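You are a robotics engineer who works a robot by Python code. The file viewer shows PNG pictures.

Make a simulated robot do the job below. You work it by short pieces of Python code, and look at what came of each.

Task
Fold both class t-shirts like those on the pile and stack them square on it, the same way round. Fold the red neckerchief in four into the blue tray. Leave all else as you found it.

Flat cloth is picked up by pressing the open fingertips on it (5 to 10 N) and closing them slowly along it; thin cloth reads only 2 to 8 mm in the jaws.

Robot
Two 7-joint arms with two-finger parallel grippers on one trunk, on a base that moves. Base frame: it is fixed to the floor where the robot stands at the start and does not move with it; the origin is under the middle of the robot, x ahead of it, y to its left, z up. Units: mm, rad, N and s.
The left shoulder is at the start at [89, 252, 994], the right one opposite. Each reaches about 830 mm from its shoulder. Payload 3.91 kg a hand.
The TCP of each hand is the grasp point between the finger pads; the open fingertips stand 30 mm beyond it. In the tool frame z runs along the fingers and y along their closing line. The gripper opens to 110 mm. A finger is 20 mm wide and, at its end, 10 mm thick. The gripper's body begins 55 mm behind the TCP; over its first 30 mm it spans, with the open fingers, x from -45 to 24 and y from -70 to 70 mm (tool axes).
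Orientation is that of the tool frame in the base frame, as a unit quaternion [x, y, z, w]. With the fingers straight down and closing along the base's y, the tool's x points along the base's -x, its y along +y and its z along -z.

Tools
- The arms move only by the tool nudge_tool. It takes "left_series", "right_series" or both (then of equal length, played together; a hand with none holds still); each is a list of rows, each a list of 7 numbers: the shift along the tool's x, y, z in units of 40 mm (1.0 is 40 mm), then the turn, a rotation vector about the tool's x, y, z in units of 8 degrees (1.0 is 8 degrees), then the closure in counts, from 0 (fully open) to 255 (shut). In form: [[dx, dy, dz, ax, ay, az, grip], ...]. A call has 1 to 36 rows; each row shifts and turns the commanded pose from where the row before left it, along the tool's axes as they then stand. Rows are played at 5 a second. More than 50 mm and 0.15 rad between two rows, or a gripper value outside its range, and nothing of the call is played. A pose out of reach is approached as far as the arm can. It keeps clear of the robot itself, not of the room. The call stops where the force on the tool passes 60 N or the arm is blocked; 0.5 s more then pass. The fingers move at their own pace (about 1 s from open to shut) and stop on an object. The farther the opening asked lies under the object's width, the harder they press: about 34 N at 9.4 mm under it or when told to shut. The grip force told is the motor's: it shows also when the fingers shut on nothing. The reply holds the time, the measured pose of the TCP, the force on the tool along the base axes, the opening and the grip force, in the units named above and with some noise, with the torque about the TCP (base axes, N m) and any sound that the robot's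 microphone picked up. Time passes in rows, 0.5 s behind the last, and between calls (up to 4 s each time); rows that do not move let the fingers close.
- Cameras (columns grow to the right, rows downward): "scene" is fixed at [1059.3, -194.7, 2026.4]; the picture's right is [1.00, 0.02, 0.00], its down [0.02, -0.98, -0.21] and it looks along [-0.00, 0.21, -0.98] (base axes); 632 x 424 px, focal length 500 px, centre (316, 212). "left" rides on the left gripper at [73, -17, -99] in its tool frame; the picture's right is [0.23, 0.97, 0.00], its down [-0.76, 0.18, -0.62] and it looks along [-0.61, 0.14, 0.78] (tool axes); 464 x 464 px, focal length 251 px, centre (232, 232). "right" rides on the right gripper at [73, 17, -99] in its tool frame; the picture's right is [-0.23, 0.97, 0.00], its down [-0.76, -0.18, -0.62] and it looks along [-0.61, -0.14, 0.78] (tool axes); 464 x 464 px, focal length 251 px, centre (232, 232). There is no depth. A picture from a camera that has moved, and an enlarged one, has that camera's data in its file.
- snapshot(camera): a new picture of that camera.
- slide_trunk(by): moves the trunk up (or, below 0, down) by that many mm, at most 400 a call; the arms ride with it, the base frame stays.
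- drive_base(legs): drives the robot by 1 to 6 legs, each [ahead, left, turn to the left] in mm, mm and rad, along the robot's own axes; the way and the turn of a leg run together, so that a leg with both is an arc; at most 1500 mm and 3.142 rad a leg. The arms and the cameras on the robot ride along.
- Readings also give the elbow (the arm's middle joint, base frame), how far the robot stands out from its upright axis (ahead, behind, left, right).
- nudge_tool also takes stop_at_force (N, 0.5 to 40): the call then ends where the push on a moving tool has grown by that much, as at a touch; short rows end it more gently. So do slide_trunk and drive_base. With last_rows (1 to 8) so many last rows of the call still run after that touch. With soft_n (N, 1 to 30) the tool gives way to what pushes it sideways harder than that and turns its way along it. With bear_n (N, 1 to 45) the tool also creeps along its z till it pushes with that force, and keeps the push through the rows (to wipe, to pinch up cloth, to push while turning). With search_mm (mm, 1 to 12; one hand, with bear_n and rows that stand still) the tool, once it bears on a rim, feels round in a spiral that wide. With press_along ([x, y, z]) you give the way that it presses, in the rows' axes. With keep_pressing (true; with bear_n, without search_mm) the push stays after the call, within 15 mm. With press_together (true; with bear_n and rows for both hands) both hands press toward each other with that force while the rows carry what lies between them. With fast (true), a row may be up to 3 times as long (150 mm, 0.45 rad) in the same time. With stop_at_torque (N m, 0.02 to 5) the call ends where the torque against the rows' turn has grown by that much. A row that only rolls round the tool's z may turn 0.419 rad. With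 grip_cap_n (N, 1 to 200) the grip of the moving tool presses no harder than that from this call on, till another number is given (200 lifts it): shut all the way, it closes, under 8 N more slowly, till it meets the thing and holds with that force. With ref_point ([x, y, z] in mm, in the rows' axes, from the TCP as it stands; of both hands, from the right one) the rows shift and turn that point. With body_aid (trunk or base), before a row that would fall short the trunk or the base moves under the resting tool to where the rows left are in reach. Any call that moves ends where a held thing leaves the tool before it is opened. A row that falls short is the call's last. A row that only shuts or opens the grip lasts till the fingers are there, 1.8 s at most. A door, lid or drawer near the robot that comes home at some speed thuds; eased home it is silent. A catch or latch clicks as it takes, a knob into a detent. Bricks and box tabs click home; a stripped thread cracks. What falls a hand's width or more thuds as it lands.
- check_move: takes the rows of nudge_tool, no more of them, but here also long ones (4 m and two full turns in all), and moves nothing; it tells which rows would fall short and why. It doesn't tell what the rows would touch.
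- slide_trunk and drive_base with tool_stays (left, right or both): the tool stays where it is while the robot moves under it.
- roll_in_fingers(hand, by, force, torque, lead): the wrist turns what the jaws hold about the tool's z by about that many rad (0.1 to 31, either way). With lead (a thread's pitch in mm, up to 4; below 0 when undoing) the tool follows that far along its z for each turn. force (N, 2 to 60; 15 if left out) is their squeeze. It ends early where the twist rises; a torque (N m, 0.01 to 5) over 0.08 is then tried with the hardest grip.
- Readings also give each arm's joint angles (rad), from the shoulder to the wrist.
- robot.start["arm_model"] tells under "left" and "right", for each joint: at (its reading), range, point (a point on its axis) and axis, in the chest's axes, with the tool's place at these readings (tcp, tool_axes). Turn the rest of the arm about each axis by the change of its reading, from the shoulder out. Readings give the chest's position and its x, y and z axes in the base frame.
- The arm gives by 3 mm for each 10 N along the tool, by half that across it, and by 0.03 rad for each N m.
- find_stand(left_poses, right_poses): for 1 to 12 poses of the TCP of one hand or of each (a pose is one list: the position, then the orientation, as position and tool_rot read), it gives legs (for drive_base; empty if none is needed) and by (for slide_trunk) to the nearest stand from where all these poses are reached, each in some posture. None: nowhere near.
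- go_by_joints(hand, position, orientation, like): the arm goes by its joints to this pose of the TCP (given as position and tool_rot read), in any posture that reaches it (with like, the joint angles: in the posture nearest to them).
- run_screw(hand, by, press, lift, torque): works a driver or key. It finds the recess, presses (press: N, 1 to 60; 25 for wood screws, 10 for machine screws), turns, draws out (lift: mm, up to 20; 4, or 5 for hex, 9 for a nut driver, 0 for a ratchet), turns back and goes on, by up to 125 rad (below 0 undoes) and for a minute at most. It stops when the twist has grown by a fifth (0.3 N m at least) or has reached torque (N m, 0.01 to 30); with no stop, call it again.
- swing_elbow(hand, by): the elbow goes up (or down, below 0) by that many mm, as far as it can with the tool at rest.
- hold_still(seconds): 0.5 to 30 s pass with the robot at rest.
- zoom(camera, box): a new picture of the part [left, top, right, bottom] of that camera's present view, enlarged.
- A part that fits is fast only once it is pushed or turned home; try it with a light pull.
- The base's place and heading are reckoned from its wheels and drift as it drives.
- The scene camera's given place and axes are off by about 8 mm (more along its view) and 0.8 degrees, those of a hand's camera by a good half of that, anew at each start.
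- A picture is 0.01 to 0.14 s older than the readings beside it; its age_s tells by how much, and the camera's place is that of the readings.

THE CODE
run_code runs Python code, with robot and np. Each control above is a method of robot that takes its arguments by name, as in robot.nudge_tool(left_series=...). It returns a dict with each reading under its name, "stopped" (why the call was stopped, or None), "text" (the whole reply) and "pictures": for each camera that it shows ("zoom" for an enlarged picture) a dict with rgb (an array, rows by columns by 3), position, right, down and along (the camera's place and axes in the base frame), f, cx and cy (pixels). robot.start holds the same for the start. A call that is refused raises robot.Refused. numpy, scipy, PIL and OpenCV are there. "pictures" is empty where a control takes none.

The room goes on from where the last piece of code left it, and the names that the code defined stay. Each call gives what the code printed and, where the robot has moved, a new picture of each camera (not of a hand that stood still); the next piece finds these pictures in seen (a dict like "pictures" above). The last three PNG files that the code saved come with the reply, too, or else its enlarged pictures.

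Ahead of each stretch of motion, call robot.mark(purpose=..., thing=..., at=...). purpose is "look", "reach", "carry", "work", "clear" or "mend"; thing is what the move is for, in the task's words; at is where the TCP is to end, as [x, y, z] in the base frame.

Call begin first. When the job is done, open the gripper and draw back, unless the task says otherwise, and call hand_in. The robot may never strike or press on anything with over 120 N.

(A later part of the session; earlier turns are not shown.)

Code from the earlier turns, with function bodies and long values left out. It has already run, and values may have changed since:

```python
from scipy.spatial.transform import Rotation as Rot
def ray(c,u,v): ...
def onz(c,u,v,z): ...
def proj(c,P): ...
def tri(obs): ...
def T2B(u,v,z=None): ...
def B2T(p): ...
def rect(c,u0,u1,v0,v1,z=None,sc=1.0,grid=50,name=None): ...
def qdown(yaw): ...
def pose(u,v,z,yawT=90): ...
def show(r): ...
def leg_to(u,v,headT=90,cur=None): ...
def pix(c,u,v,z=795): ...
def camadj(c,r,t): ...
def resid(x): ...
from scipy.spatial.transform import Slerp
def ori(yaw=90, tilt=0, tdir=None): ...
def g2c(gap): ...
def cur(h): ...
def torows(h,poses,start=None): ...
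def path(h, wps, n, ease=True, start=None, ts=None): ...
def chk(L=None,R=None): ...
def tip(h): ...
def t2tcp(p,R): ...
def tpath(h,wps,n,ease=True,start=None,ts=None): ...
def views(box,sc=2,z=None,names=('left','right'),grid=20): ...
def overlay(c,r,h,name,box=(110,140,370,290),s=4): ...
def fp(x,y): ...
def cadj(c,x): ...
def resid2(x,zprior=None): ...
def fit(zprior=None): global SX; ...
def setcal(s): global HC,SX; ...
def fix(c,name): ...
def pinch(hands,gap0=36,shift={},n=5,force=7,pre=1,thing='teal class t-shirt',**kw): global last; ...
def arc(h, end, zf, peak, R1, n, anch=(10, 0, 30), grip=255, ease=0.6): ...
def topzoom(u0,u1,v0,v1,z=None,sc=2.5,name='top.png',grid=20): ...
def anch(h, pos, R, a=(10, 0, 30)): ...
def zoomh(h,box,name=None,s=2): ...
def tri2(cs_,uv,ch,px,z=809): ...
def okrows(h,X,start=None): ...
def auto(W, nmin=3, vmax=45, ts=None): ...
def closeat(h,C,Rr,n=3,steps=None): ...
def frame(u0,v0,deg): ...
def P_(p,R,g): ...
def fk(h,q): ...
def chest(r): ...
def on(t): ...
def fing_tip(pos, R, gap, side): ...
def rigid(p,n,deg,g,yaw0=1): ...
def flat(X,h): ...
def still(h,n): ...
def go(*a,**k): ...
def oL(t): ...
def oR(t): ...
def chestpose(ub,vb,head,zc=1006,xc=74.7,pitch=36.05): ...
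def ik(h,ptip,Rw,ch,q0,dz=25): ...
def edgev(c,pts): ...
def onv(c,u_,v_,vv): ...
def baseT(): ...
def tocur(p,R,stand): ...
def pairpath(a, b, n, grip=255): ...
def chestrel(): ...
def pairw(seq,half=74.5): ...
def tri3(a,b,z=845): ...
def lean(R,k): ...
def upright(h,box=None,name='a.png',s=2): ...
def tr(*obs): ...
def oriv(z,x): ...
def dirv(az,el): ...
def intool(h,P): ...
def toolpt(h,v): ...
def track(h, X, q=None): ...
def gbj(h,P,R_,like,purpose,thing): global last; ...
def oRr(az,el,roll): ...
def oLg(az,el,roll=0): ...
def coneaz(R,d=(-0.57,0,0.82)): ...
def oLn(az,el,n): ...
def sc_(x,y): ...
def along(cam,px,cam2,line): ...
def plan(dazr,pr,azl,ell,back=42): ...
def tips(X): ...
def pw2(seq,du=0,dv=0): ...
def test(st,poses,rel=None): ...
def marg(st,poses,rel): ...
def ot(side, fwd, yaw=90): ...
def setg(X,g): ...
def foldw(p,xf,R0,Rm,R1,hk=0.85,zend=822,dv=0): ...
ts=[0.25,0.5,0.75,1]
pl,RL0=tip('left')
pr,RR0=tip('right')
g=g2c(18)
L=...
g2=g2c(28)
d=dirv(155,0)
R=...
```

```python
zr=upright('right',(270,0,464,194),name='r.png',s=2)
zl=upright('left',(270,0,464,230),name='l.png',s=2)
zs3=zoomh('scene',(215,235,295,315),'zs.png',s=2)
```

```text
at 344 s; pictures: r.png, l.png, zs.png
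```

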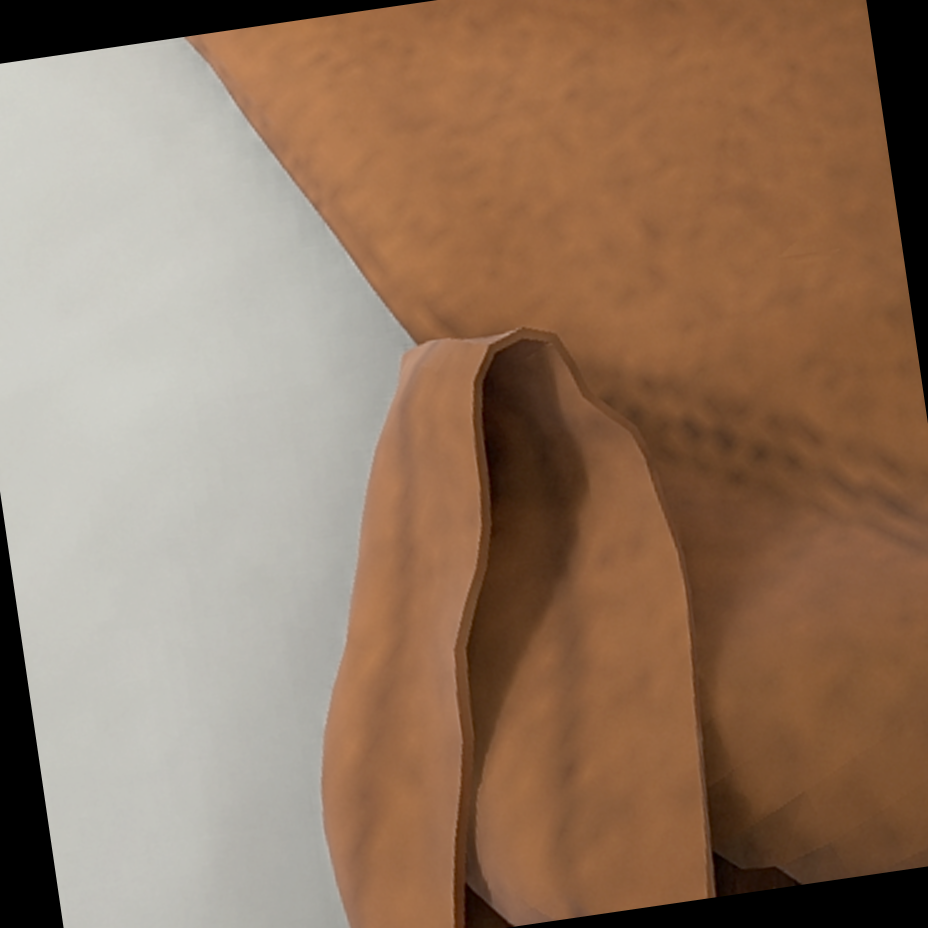

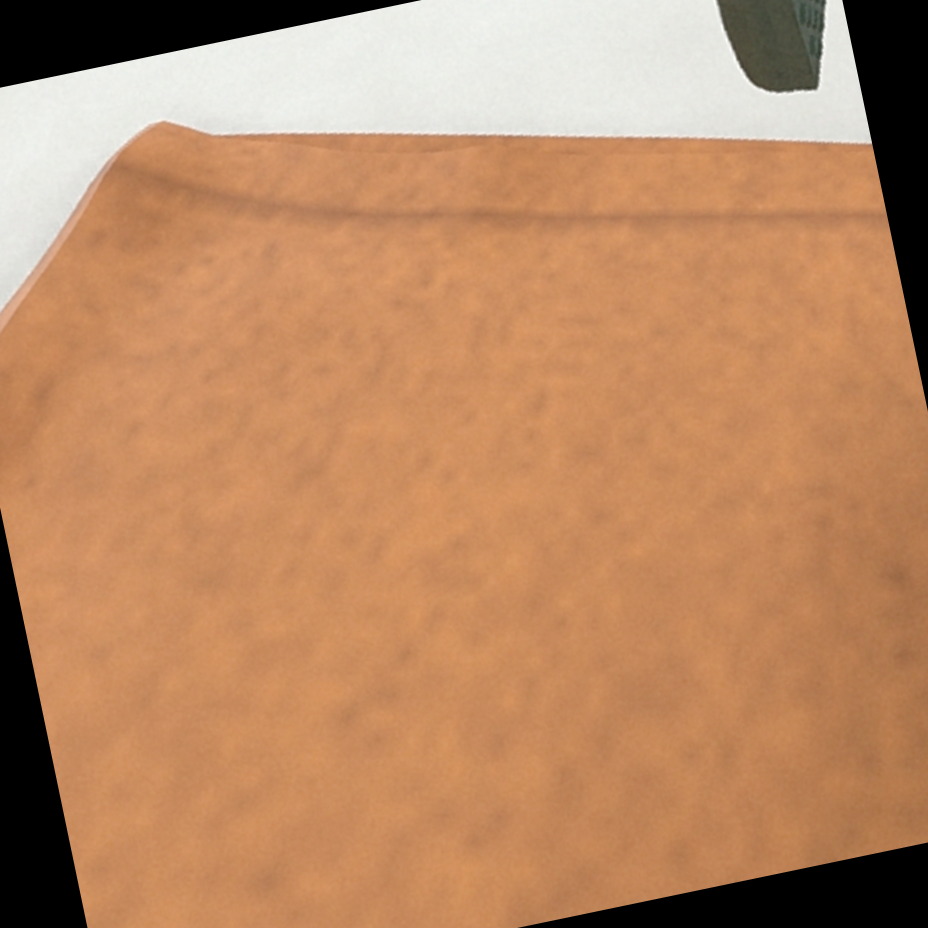

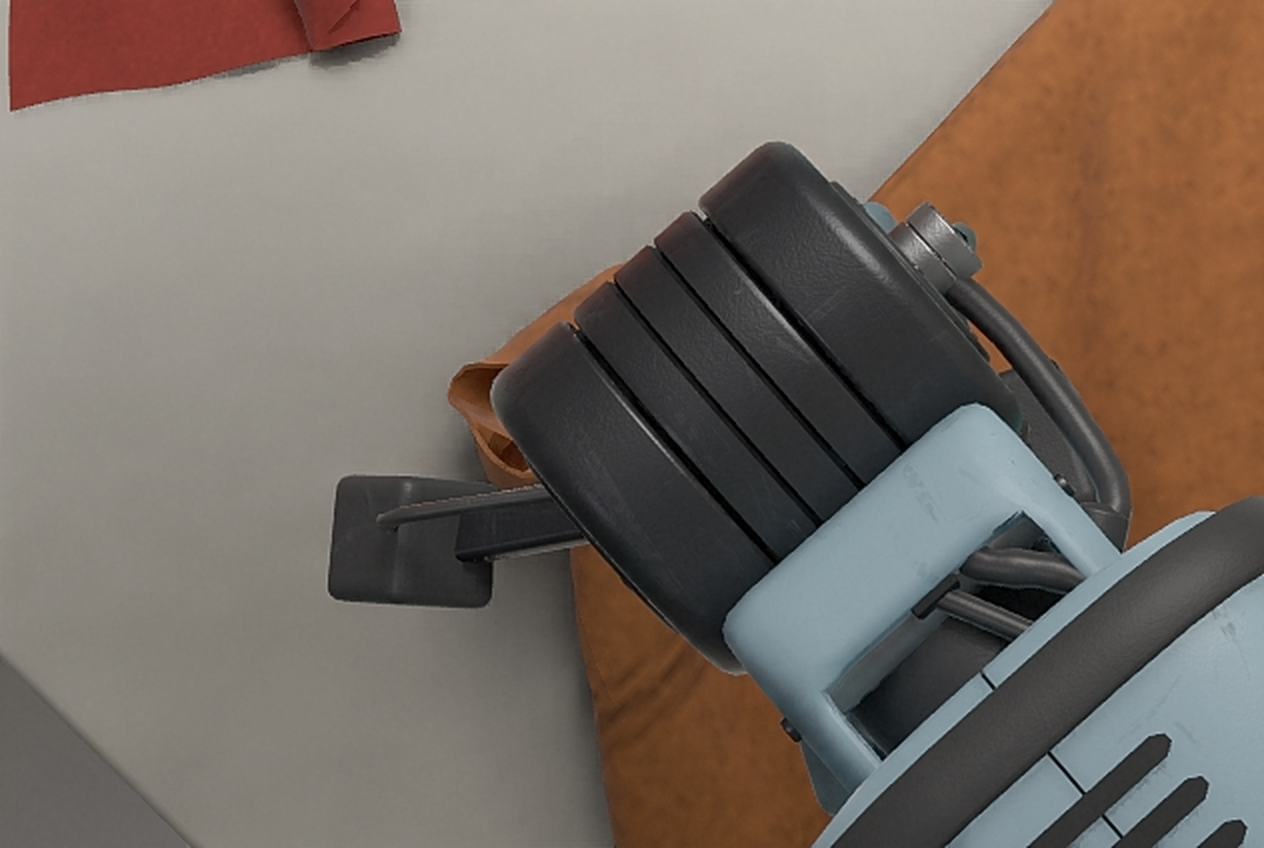

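```python
RRs=ori(68,14,160)
L,R=auto({'left':[((470,428,878),ot(5,12),g2c(32)),((409,422,858),ot(4,6),g2c(38))],'right':[((450,145,912),ori(65,4,160),g2c(42)),((410,132,912),RRs,g2c(54))]},nmin=8)
print(chk(L,R)['text'][:300],chk(None,tpath('right',[((390,138,835),RRs,0)],4))['text'][:300])
go(L,R,'reach','orange class t-shirt')
views({'left':(340,520,340,500)},sc=4,z=809,names=('left',))
zr2=upright('right',(100,40,340,280),name='r.png',s=2)
```

```text
every row is in reach every row is in reach
stopped: None t 346.5 base [727.3, -402.4, 0.585] chest [756.3, -382.9, 1181.6]
  left T [406.5 418.2 888.4] F [-0.3, 0.5, 0.1] gap 38.6 grip 0.1 elbow [ 155.  203. 1092.]
  right T [417.2 129.9 941.6] F [-0.3, 0.0, 0.6] gap 55.2 grip 0.1 elbow [ 768.   97. 1126.]
  >> ["left joints allow a turn about the tool's z of: [4.014, -2.094]", "right joints allow a turn about the tool's z of: [1.047, -5.061]"]
   left tip [408.5 421.4 858.6] joints [1.653, 0.651, -1.353, 1.398, 1.269, -1.433, 0.984]
   right tip [410.4 132.5 912.5] joints [1.827, -0.098, -1.6, 1.777, 1.326, -1.36, 2.012]
at 347 s; pictures: scene, right, left, left_r.png, r.png
```

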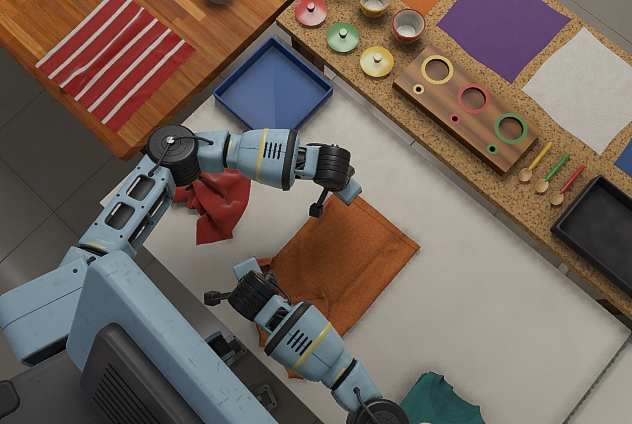

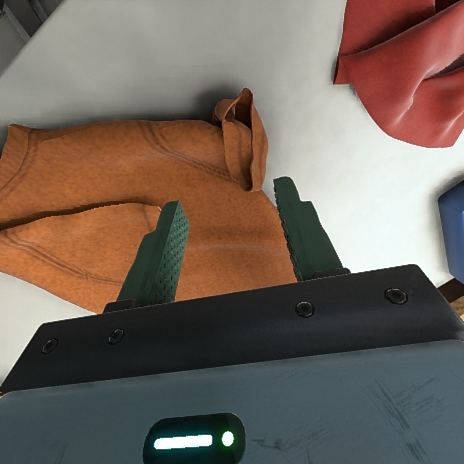

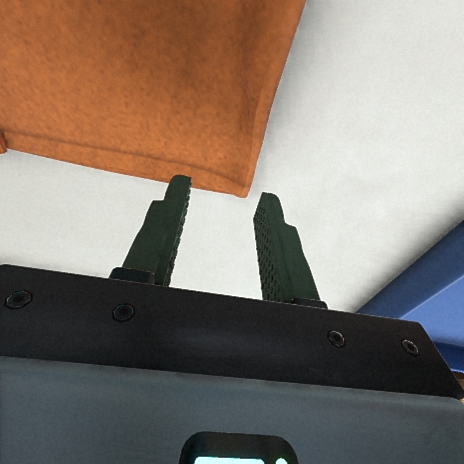

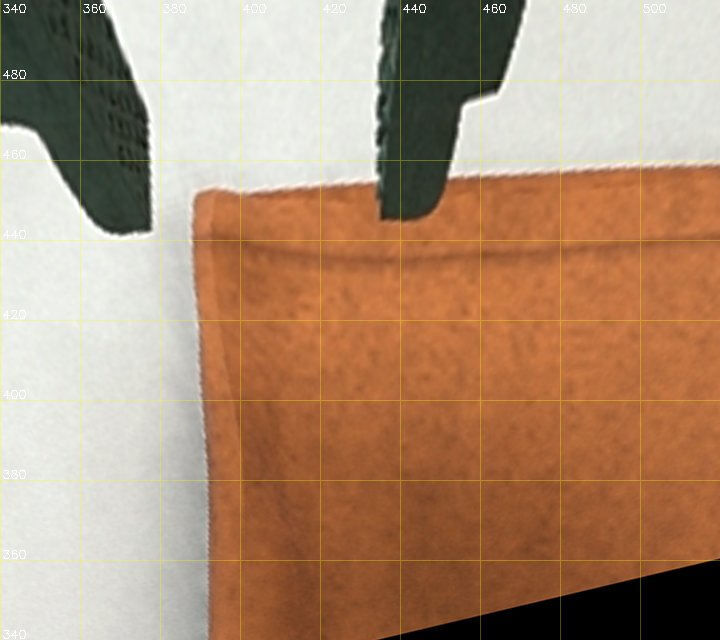

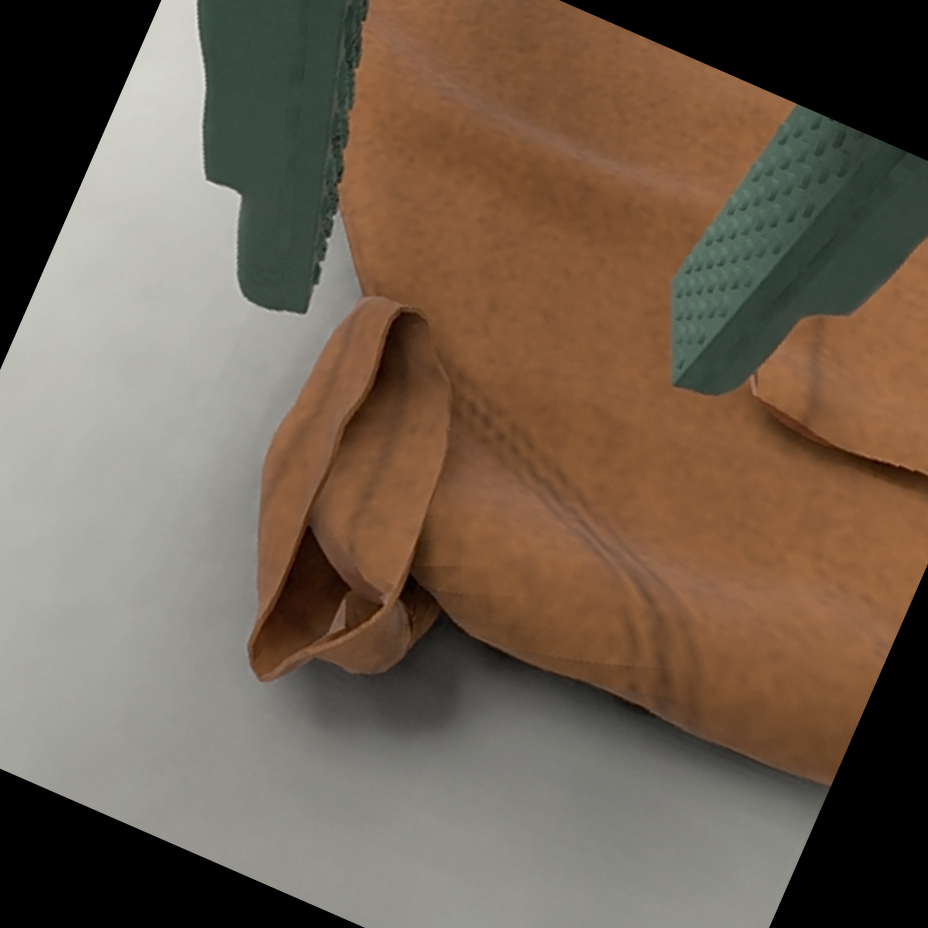

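```python
print(tr((zr,525,330),(zr2,408,308)),tr((zr,635,430),(zr2,450,385)),tr((zr,490,350),(zr2,392,320)),tr((zr,460,650),(zr2,345,430)))
print(tr((zs3,450,395),(zr2,255,672)))
for px in [(255,672),(392,600),(310,520),(430,500),(345,430)]:
    print(px,[np.round(B2T(onz(zr2,*px,z))) for z in(835,850,865)])
```

```text
(array([399.1, 179. , 837.5]), [0.8, 0.8]) (array([403. , 161.5, 828. ]), [0.7, 0.7]) (array([394.2, 191.8, 813.2]), [0.0, 0.0]) (array([376.7, 155.5, 833.3]), [1.0, 1.0])
(array([355.4, 110.1, 831.6]), [4.7, 4.7])
(255, 672) [array([351., 109., 835.]), array([354., 105., 850.]), array([357., 102., 865.])]
(392, 600) [array([380., 115., 835.]), array([381., 110., 850.]), array([382., 106., 865.])]
(310, 520) [array([367., 136., 835.]), array([368., 130., 850.]), array([370., 124., 865.])]
(430, 500) [array([392., 132., 835.]), array([392., 127., 850.]), array([392., 121., 865.])]
(345, 430) [array([378., 154., 835.]), array([379., 147., 850.]), array([380., 140., 865.])]
at 347 s; pictures: none, as the robot has not moved
```

```python
for t in (3,6,9):
    RRs=ori(62,t,152);s=chk(None,tpath('right',[((379,131,823),RRs,0)],4))['text'];print(t,s[:150])
    if 'every' in s[:20]: break
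RLg=ot(4,3)
L,R=auto({'left':[((403.5,424,835),RLg,g2c(38)),((403.5,425,811),RLg,g2c(38))],'right':[((381,130,866),RRs,g2c(46)),((378,131,824),RRs,g2c(44))]},nmin=7)
go(L,R,'reach','orange class t-shirt')
zr3=upright('right',(100,60,340,300),name='r.png',s=2)
```

```text
3 every row is in reach
stopped: None t 348.9 base [727.2, -402.4, 0.585] chest [756.2, -382.8, 1181.2]
  left T [400.7 423.9 840.5] F [-0.3, 0.3, 0.5] gap 38.6 grip 0.2 elbow [ 168.  202. 1071.]
  right T [379.1 130.4 853.4] F [-0.2, -0.4, 0.5] gap 43.0 grip 0.1 elbow [ 692.   79. 1063.]
  >> ["left joints allow a turn about the tool's z of: [3.84, -2.094]", "right joints allow a turn about the tool's z of: [1.047, -0.524]"]
   left tip [402.8 425.4 810.6] joints [1.59, 0.604, -1.36, 1.258, 1.279, -1.381, 0.894]
   right tip [377.7 131.  823.4] joints [1.614, -0.312, -1.67, 1.431, 1.213, -1.491, 1.997]
at 349 s; pictures: scene, right, left, r.png
```

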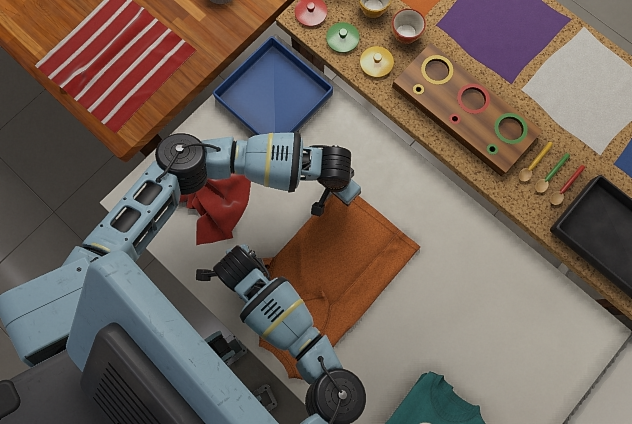

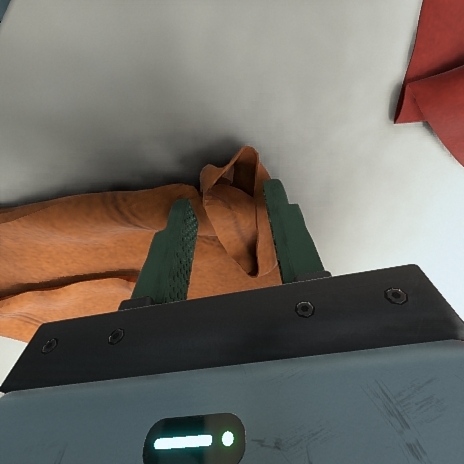

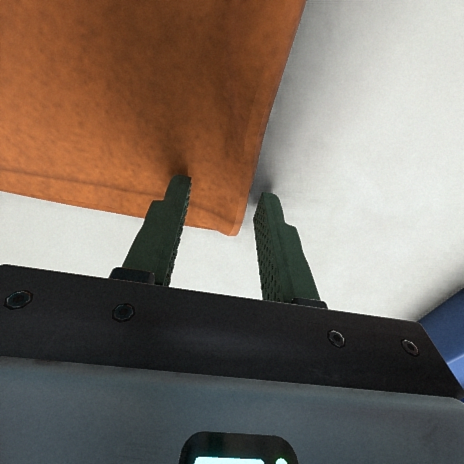

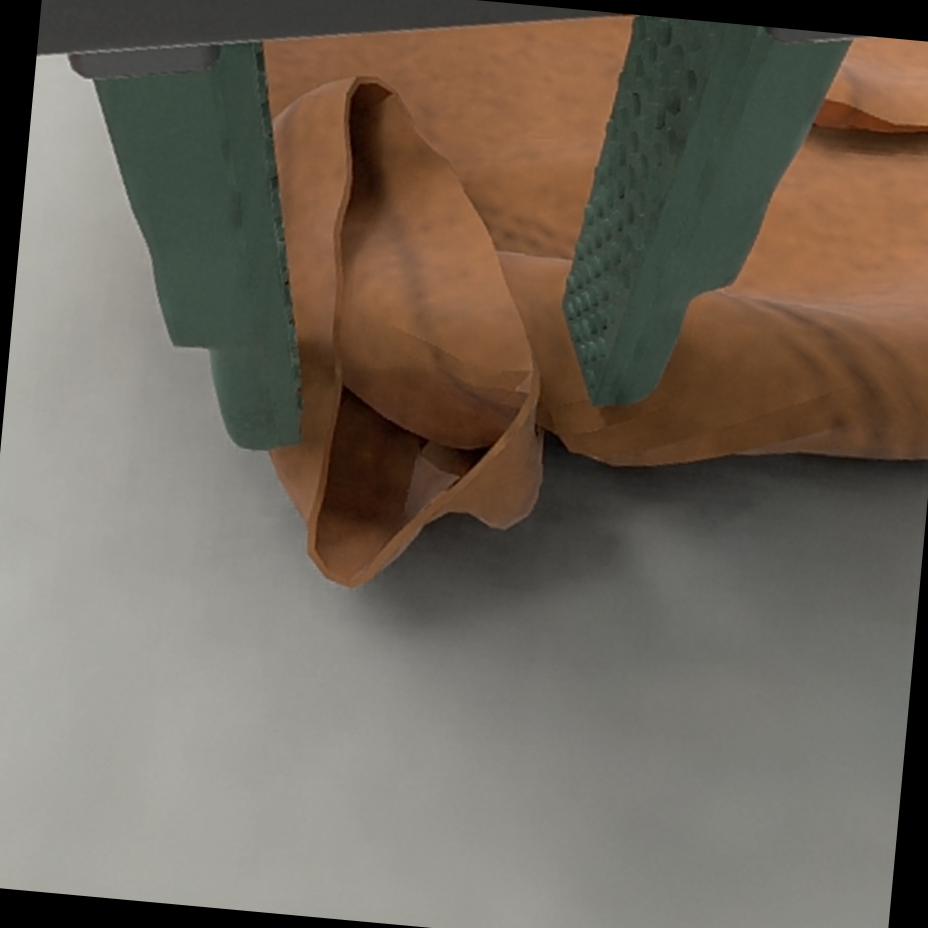

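```python
p,Rr=cur('right')
go(None,[(p,Rr,g2c(g)) for g in(33,23,13)]+[(p,Rr,255)],'work','orange class t-shirt')
pinch(['left'],gap0=38,shift={'left':-8},n=5,force=7,pre=2,thing='orange class t-shirt')
zl=upright('left',(140,90,330,280),'l.png',s=1.5);zr=upright('right',(130,90,320,280),'r.png',s=1.5)
```

```text
stopped: None t 355.3 base [727.2, -402.4, 0.585] chest [756.2, -382.7, 1181.2]
  left T [400.8 424.  840.7] F [-0.4, 0.2, 0.5] gap 38.6 grip 0.1 elbow [ 168.  202. 1071.]
  right T [379.  130.5 853.6] F [-0.1, -0.2, 0.8] gap 3.6 grip 5.2 elbow [ 692.   79. 1063.]
  >> ["right joints allow a turn about the tool's z of: [1.047, -0.524]"]
   right tip [377.6 131.2 823.6] joints [1.614, -0.312, -1.67, 1.431, 1.213, -1.491, 1.997]
stopped: None t 357.1 base [727.2, -402.4, 0.585] chest [755.9, -383.1, 1181.2]
  left T [410.7 425.1 834.3] F [-1.3, 0.4, 6.2] gap 2.5 grip 34.3 elbow [ 177.  203. 1067.]
  right T [379.  130.  853.4] F [-0.1, -0.3, 0.7] gap 3.6 grip 5.0 elbow [ 692.   79. 1063.]
   left tip [412.8 426.6 804.4]
at 357 s; pictures: scene, right, left, l.png, r.png
```

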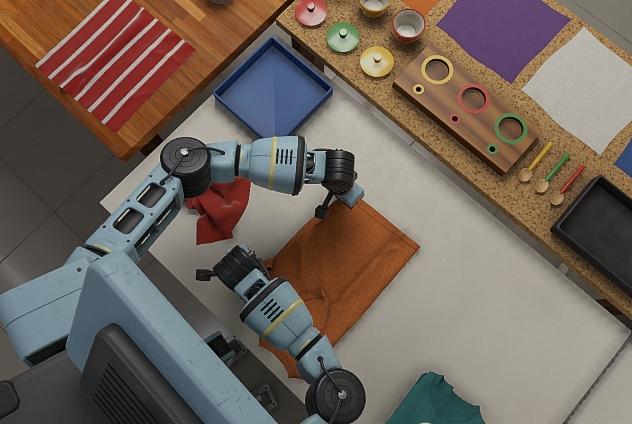

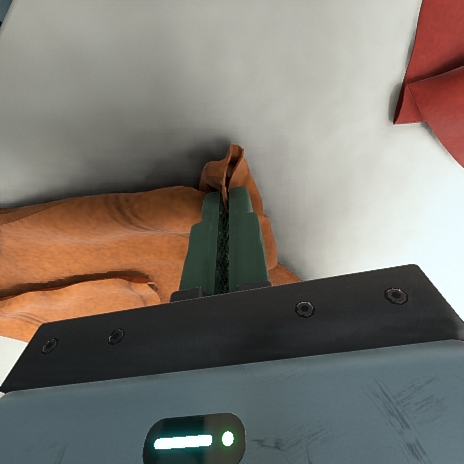

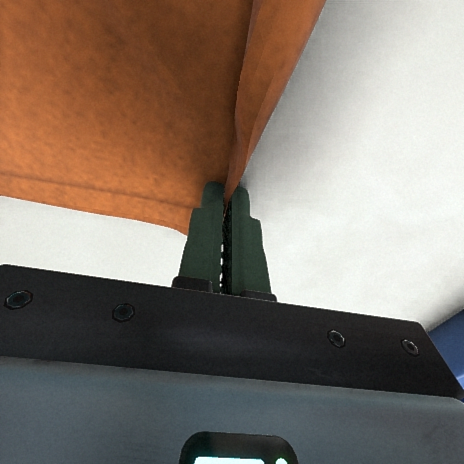

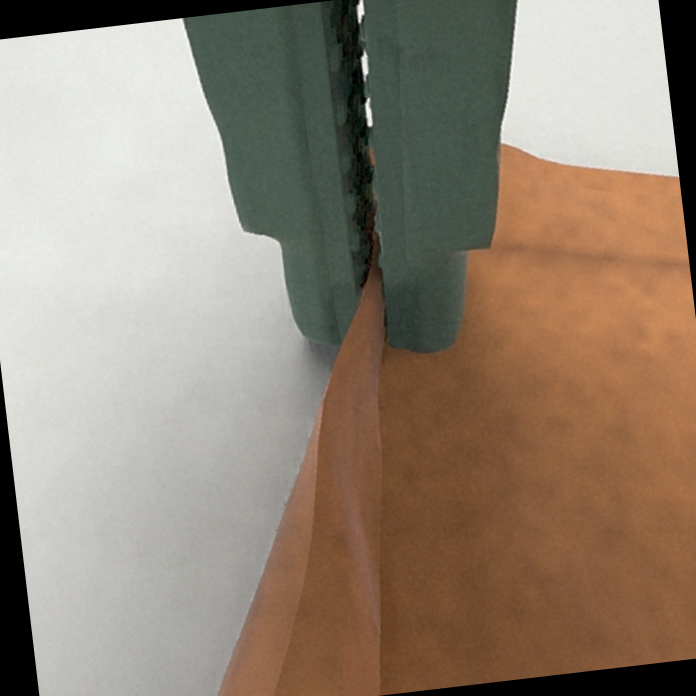

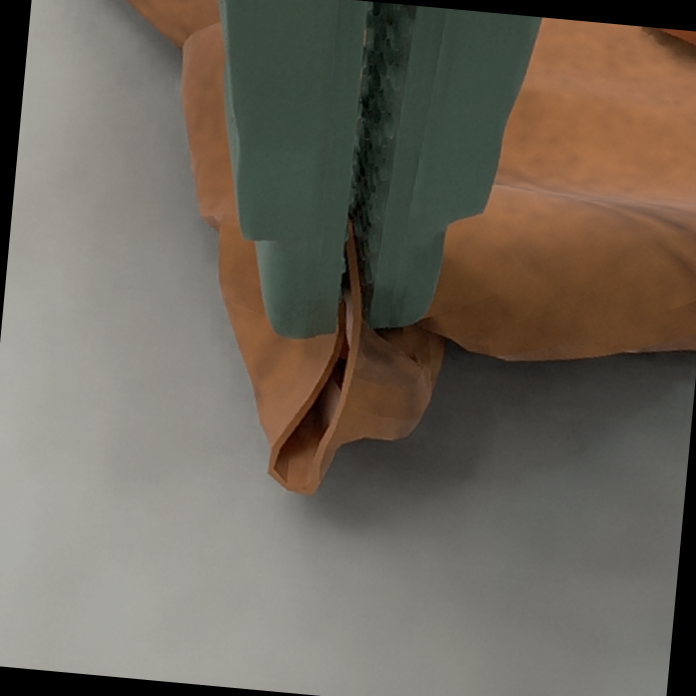

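```python
pl,RL0=tip('left');pr,RR0=tip('right')
L=tpath('left',[((430,426,822),ot(3,4),255),((458,426,846),ot(0,5),255)],10,ts=[0.55,1])
R=tpath('right',[((400,135,878),ori(72,2,152),255),((458,140,926),ori(88,0),255)],10,ts=[0.55,1])
go(L,R,'work','orange class t-shirt')
zr=upright('right',None,'r.png',s=2)
topzoom(300,720,-40,480,sc=1.8,grid=50)
```

```text
stopped: None t 359.7 base [727.2, -402.4, 0.585] chest [756.3, -382.8, 1180.7]
  left T [457.8 422.6 872.4] F [-0.4, 0.2, 0.4] gap 2.5 grip 33.9 elbow [ 216.  216. 1083.]
  right T [457.8 140.2 956. ] F [0.1, -0.1, 0.6] gap 3.6 grip 5.1 elbow [ 762.   99. 1123.]
  >> ["left joints allow a turn about the tool's z of: [4.014, -2.094]", "right joints allow a turn about the tool's z of: [1.571, -4.538]"]
   left tip [457.7 425.3 842.5] joints [1.663, 0.464, -1.375, 1.227, 1.215, -1.48, 0.997]
   right tip [457.8 140.2 926. ] joints [1.815, -0.115, -1.517, 1.684, 1.422, -1.662, 1.564]
at 360 s; pictures: scene, right, left, r.png, top.png
```

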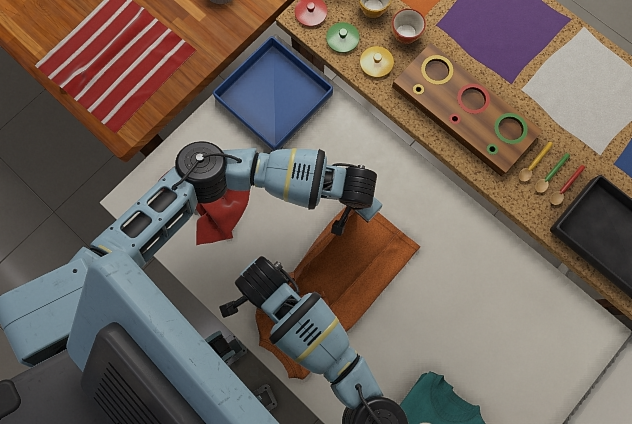

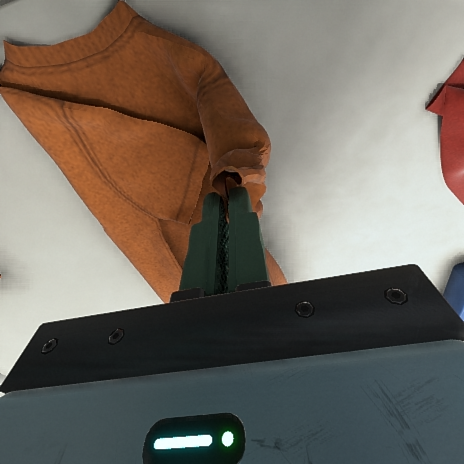

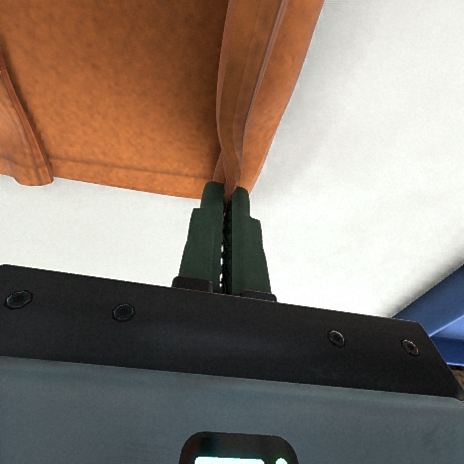

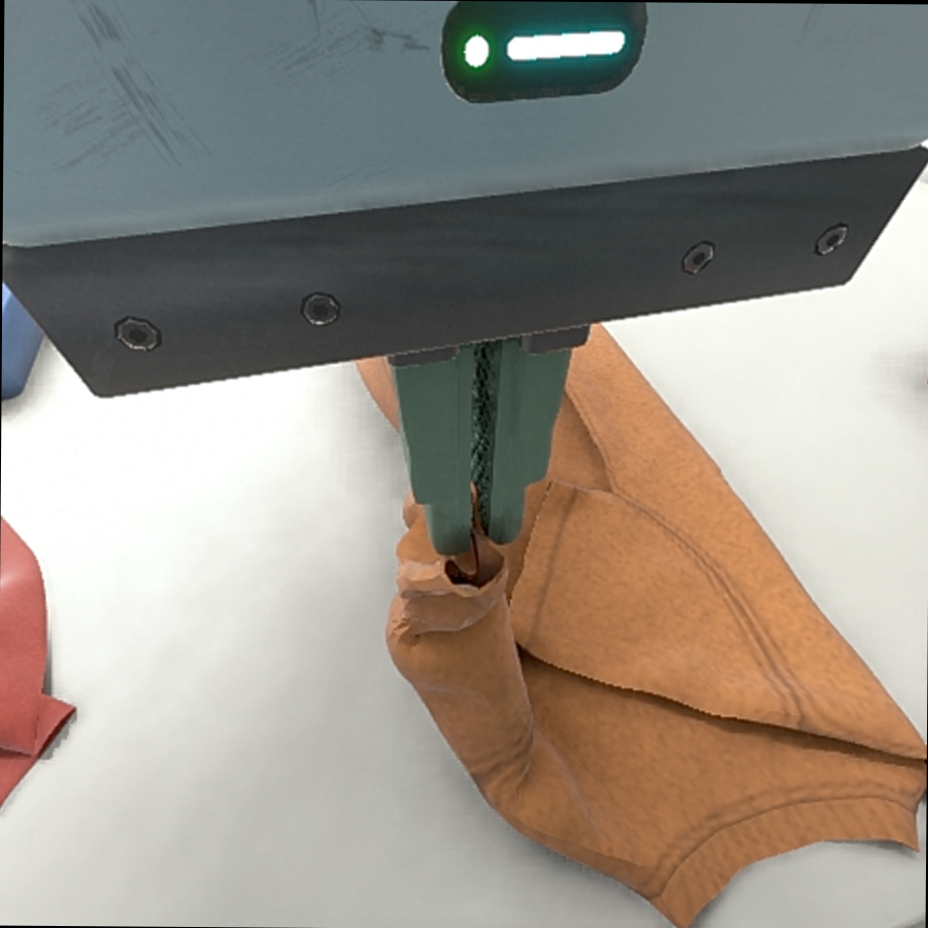

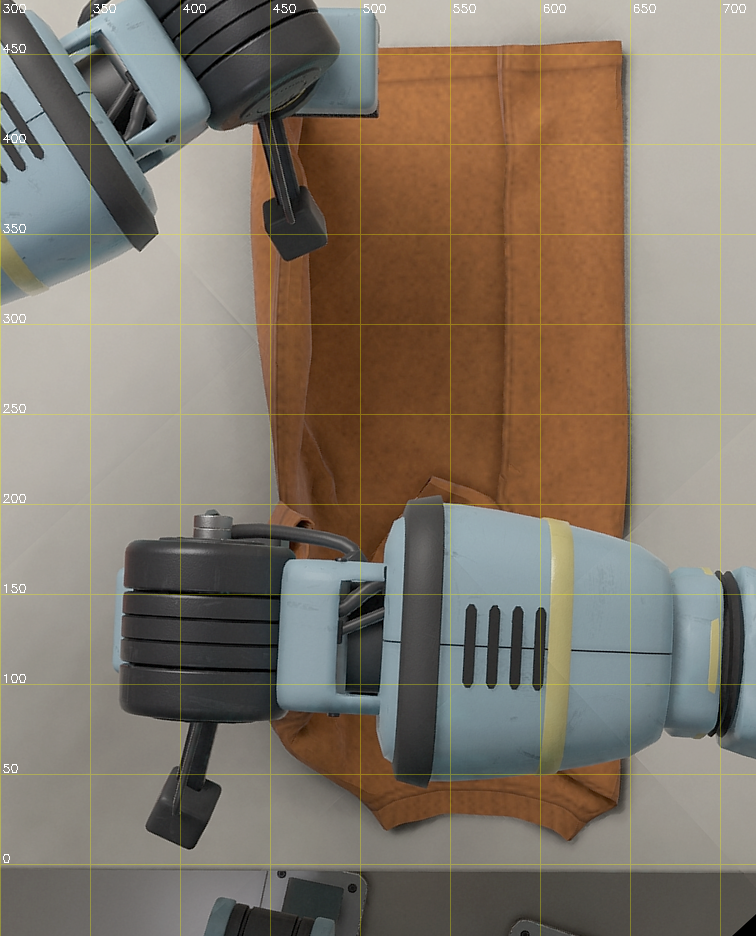

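```python
zr=upright('right',(160,70,320,230),'r.png',s=2)
```

```text
at 360 s; pictures: r.png
```

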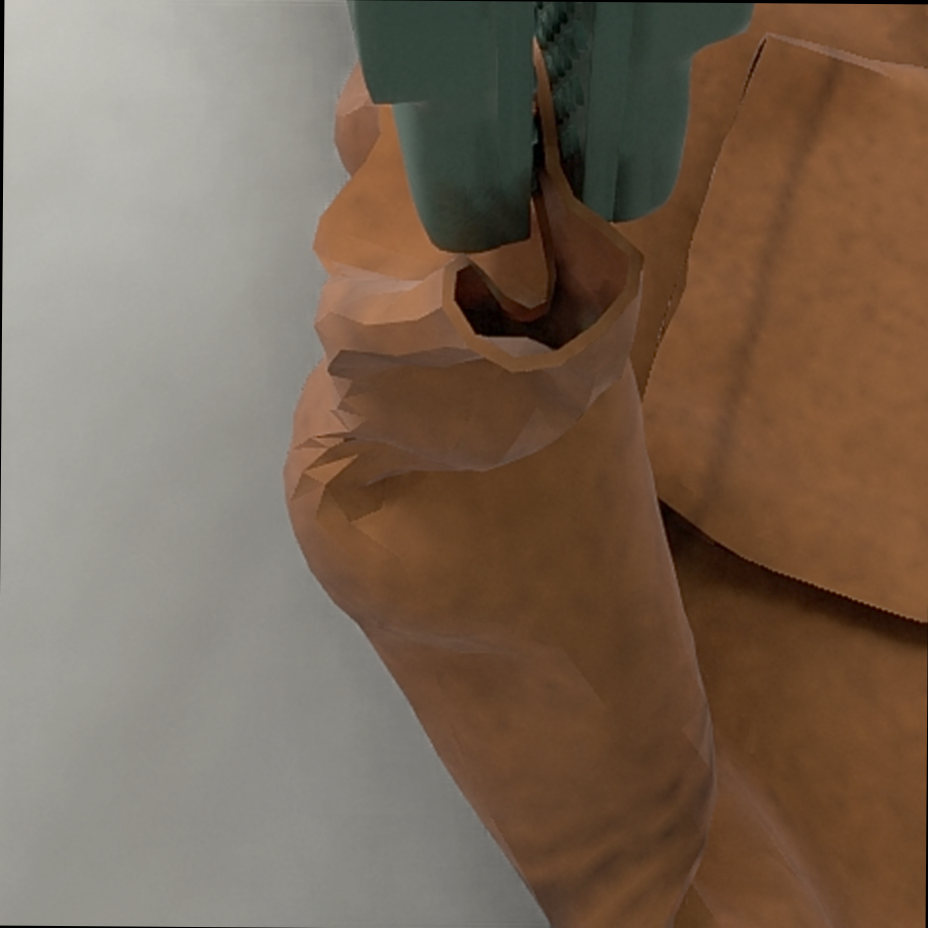

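```python
L=tpath('left',[((486,426,836),ot(-4,6),255),((510,426,820),ot(-12,6),255)],11,ts=[0.5,1])
R=tpath('right',[((520,142,884),ori(100,4,180),255),((574,144,840),ori(112,10,195),255)],11,ts=[0.5,1])
go(L,R,'work','orange class t-shirt')
zr=upright('right',None,'r.png',s=2)
topzoom(300,720,-40,480,sc=1.8,grid=50)
views((420,680,0,220),sc=3,z=813,names=('right',))
```

```text
stopped: None t 362.6 base [727.2, -402.4, 0.585] chest [756.0, -382.8, 1181.7]
  left T [516.2 423.5 849.2] F [-0.4, 0.0, 0.4] gap 2.5 grip 34.3 elbow [ 320.  212. 1083.]
  right T [579.2 145.3 870.2] F [0.1, -0.5, 0.9] gap 3.5 grip 5.3 elbow [ 900.   47. 1074.]
  >> ["left joints allow a turn about the tool's z of: [4.014, -2.094]", "right joints allow a turn about the tool's z of: [2.269, -3.84]"]
   left tip [510.  426.4 820. ] joints [1.686, 0.152, -1.468, 0.871, 1.119, -1.559, 1.005]
   right tip [574.2 144.  840.7] joints [1.663, 0.326, -1.595, 1.887, 1.342, -1.395, 0.922]
at 366 s; pictures: scene, right, left, r.png, top.png, right_r.png
```

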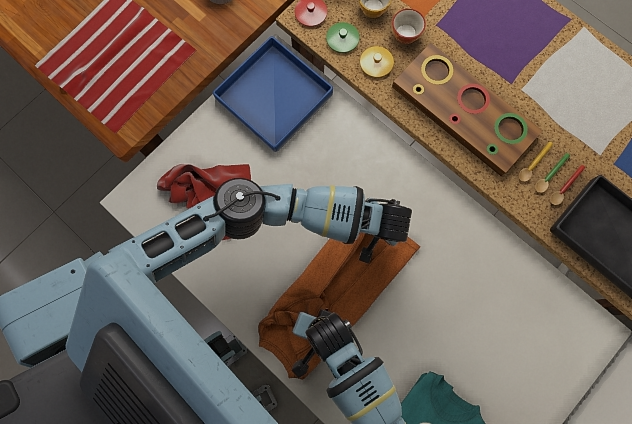

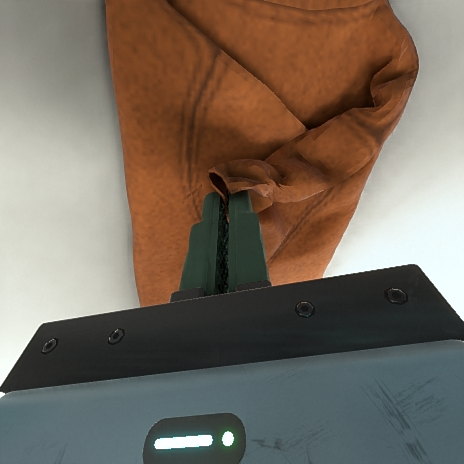

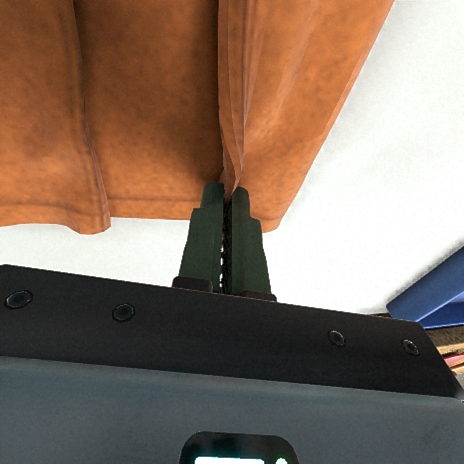

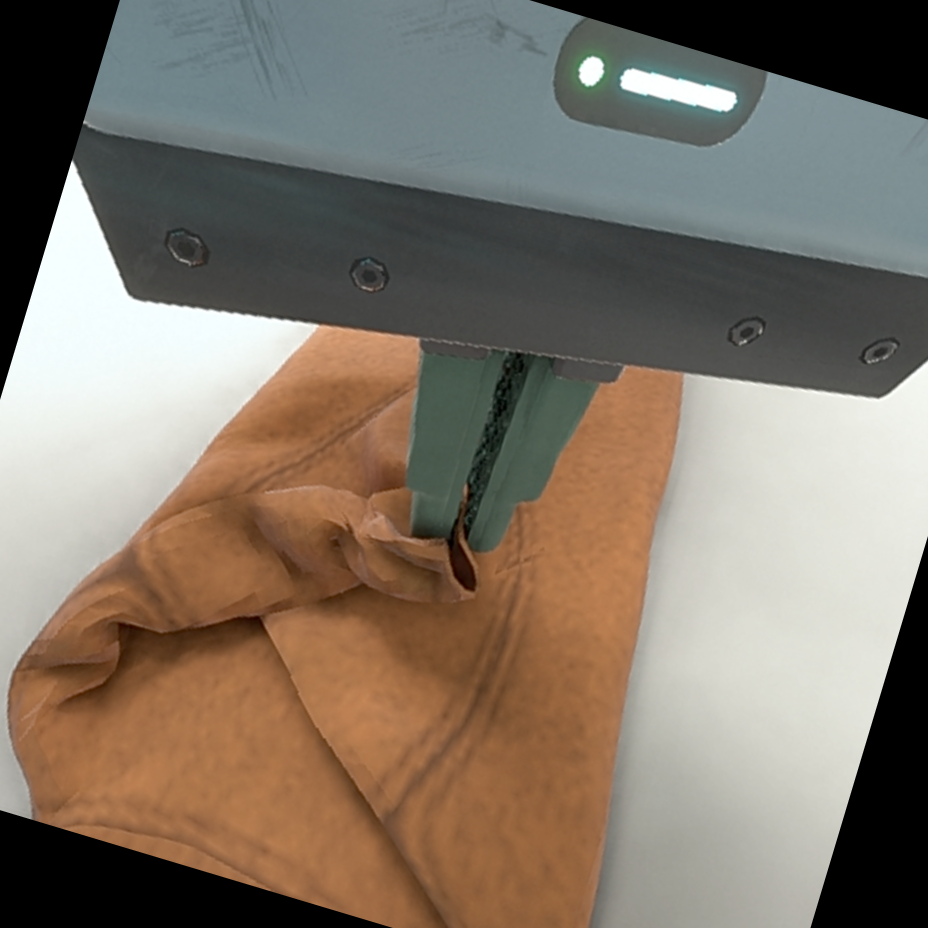

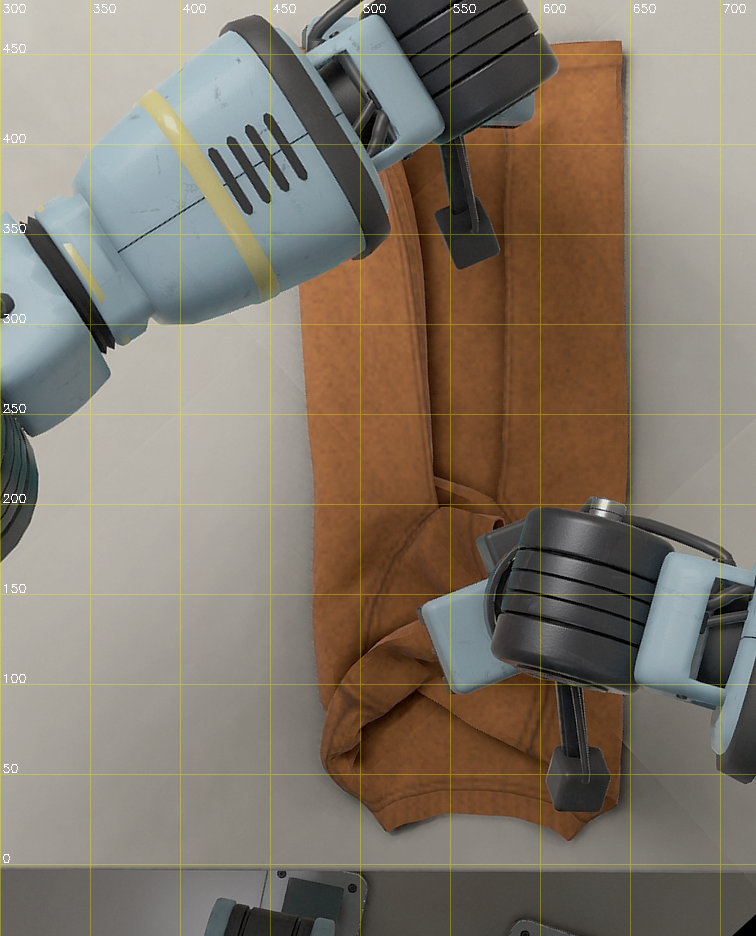

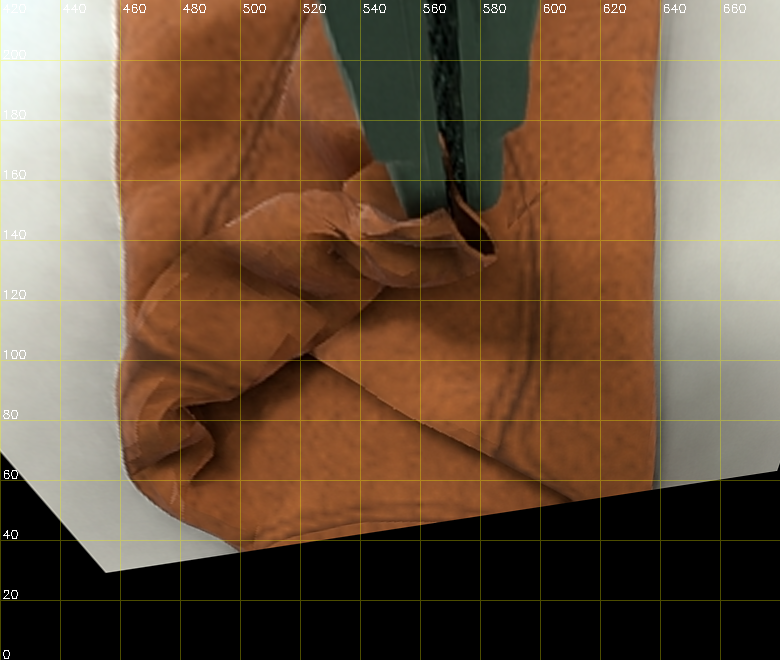

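```python
zr=upright('right',(200,20,440,260),'r.png',s=2)
zr4=upright('right',(310,20,440,150),'r2.png',s=2)
zs3=zoomh('scene',(250,285,335,375),'zs.png',s=2.2)
```

```text
at 366 s; pictures: r.png, r2.png, zs.png
```

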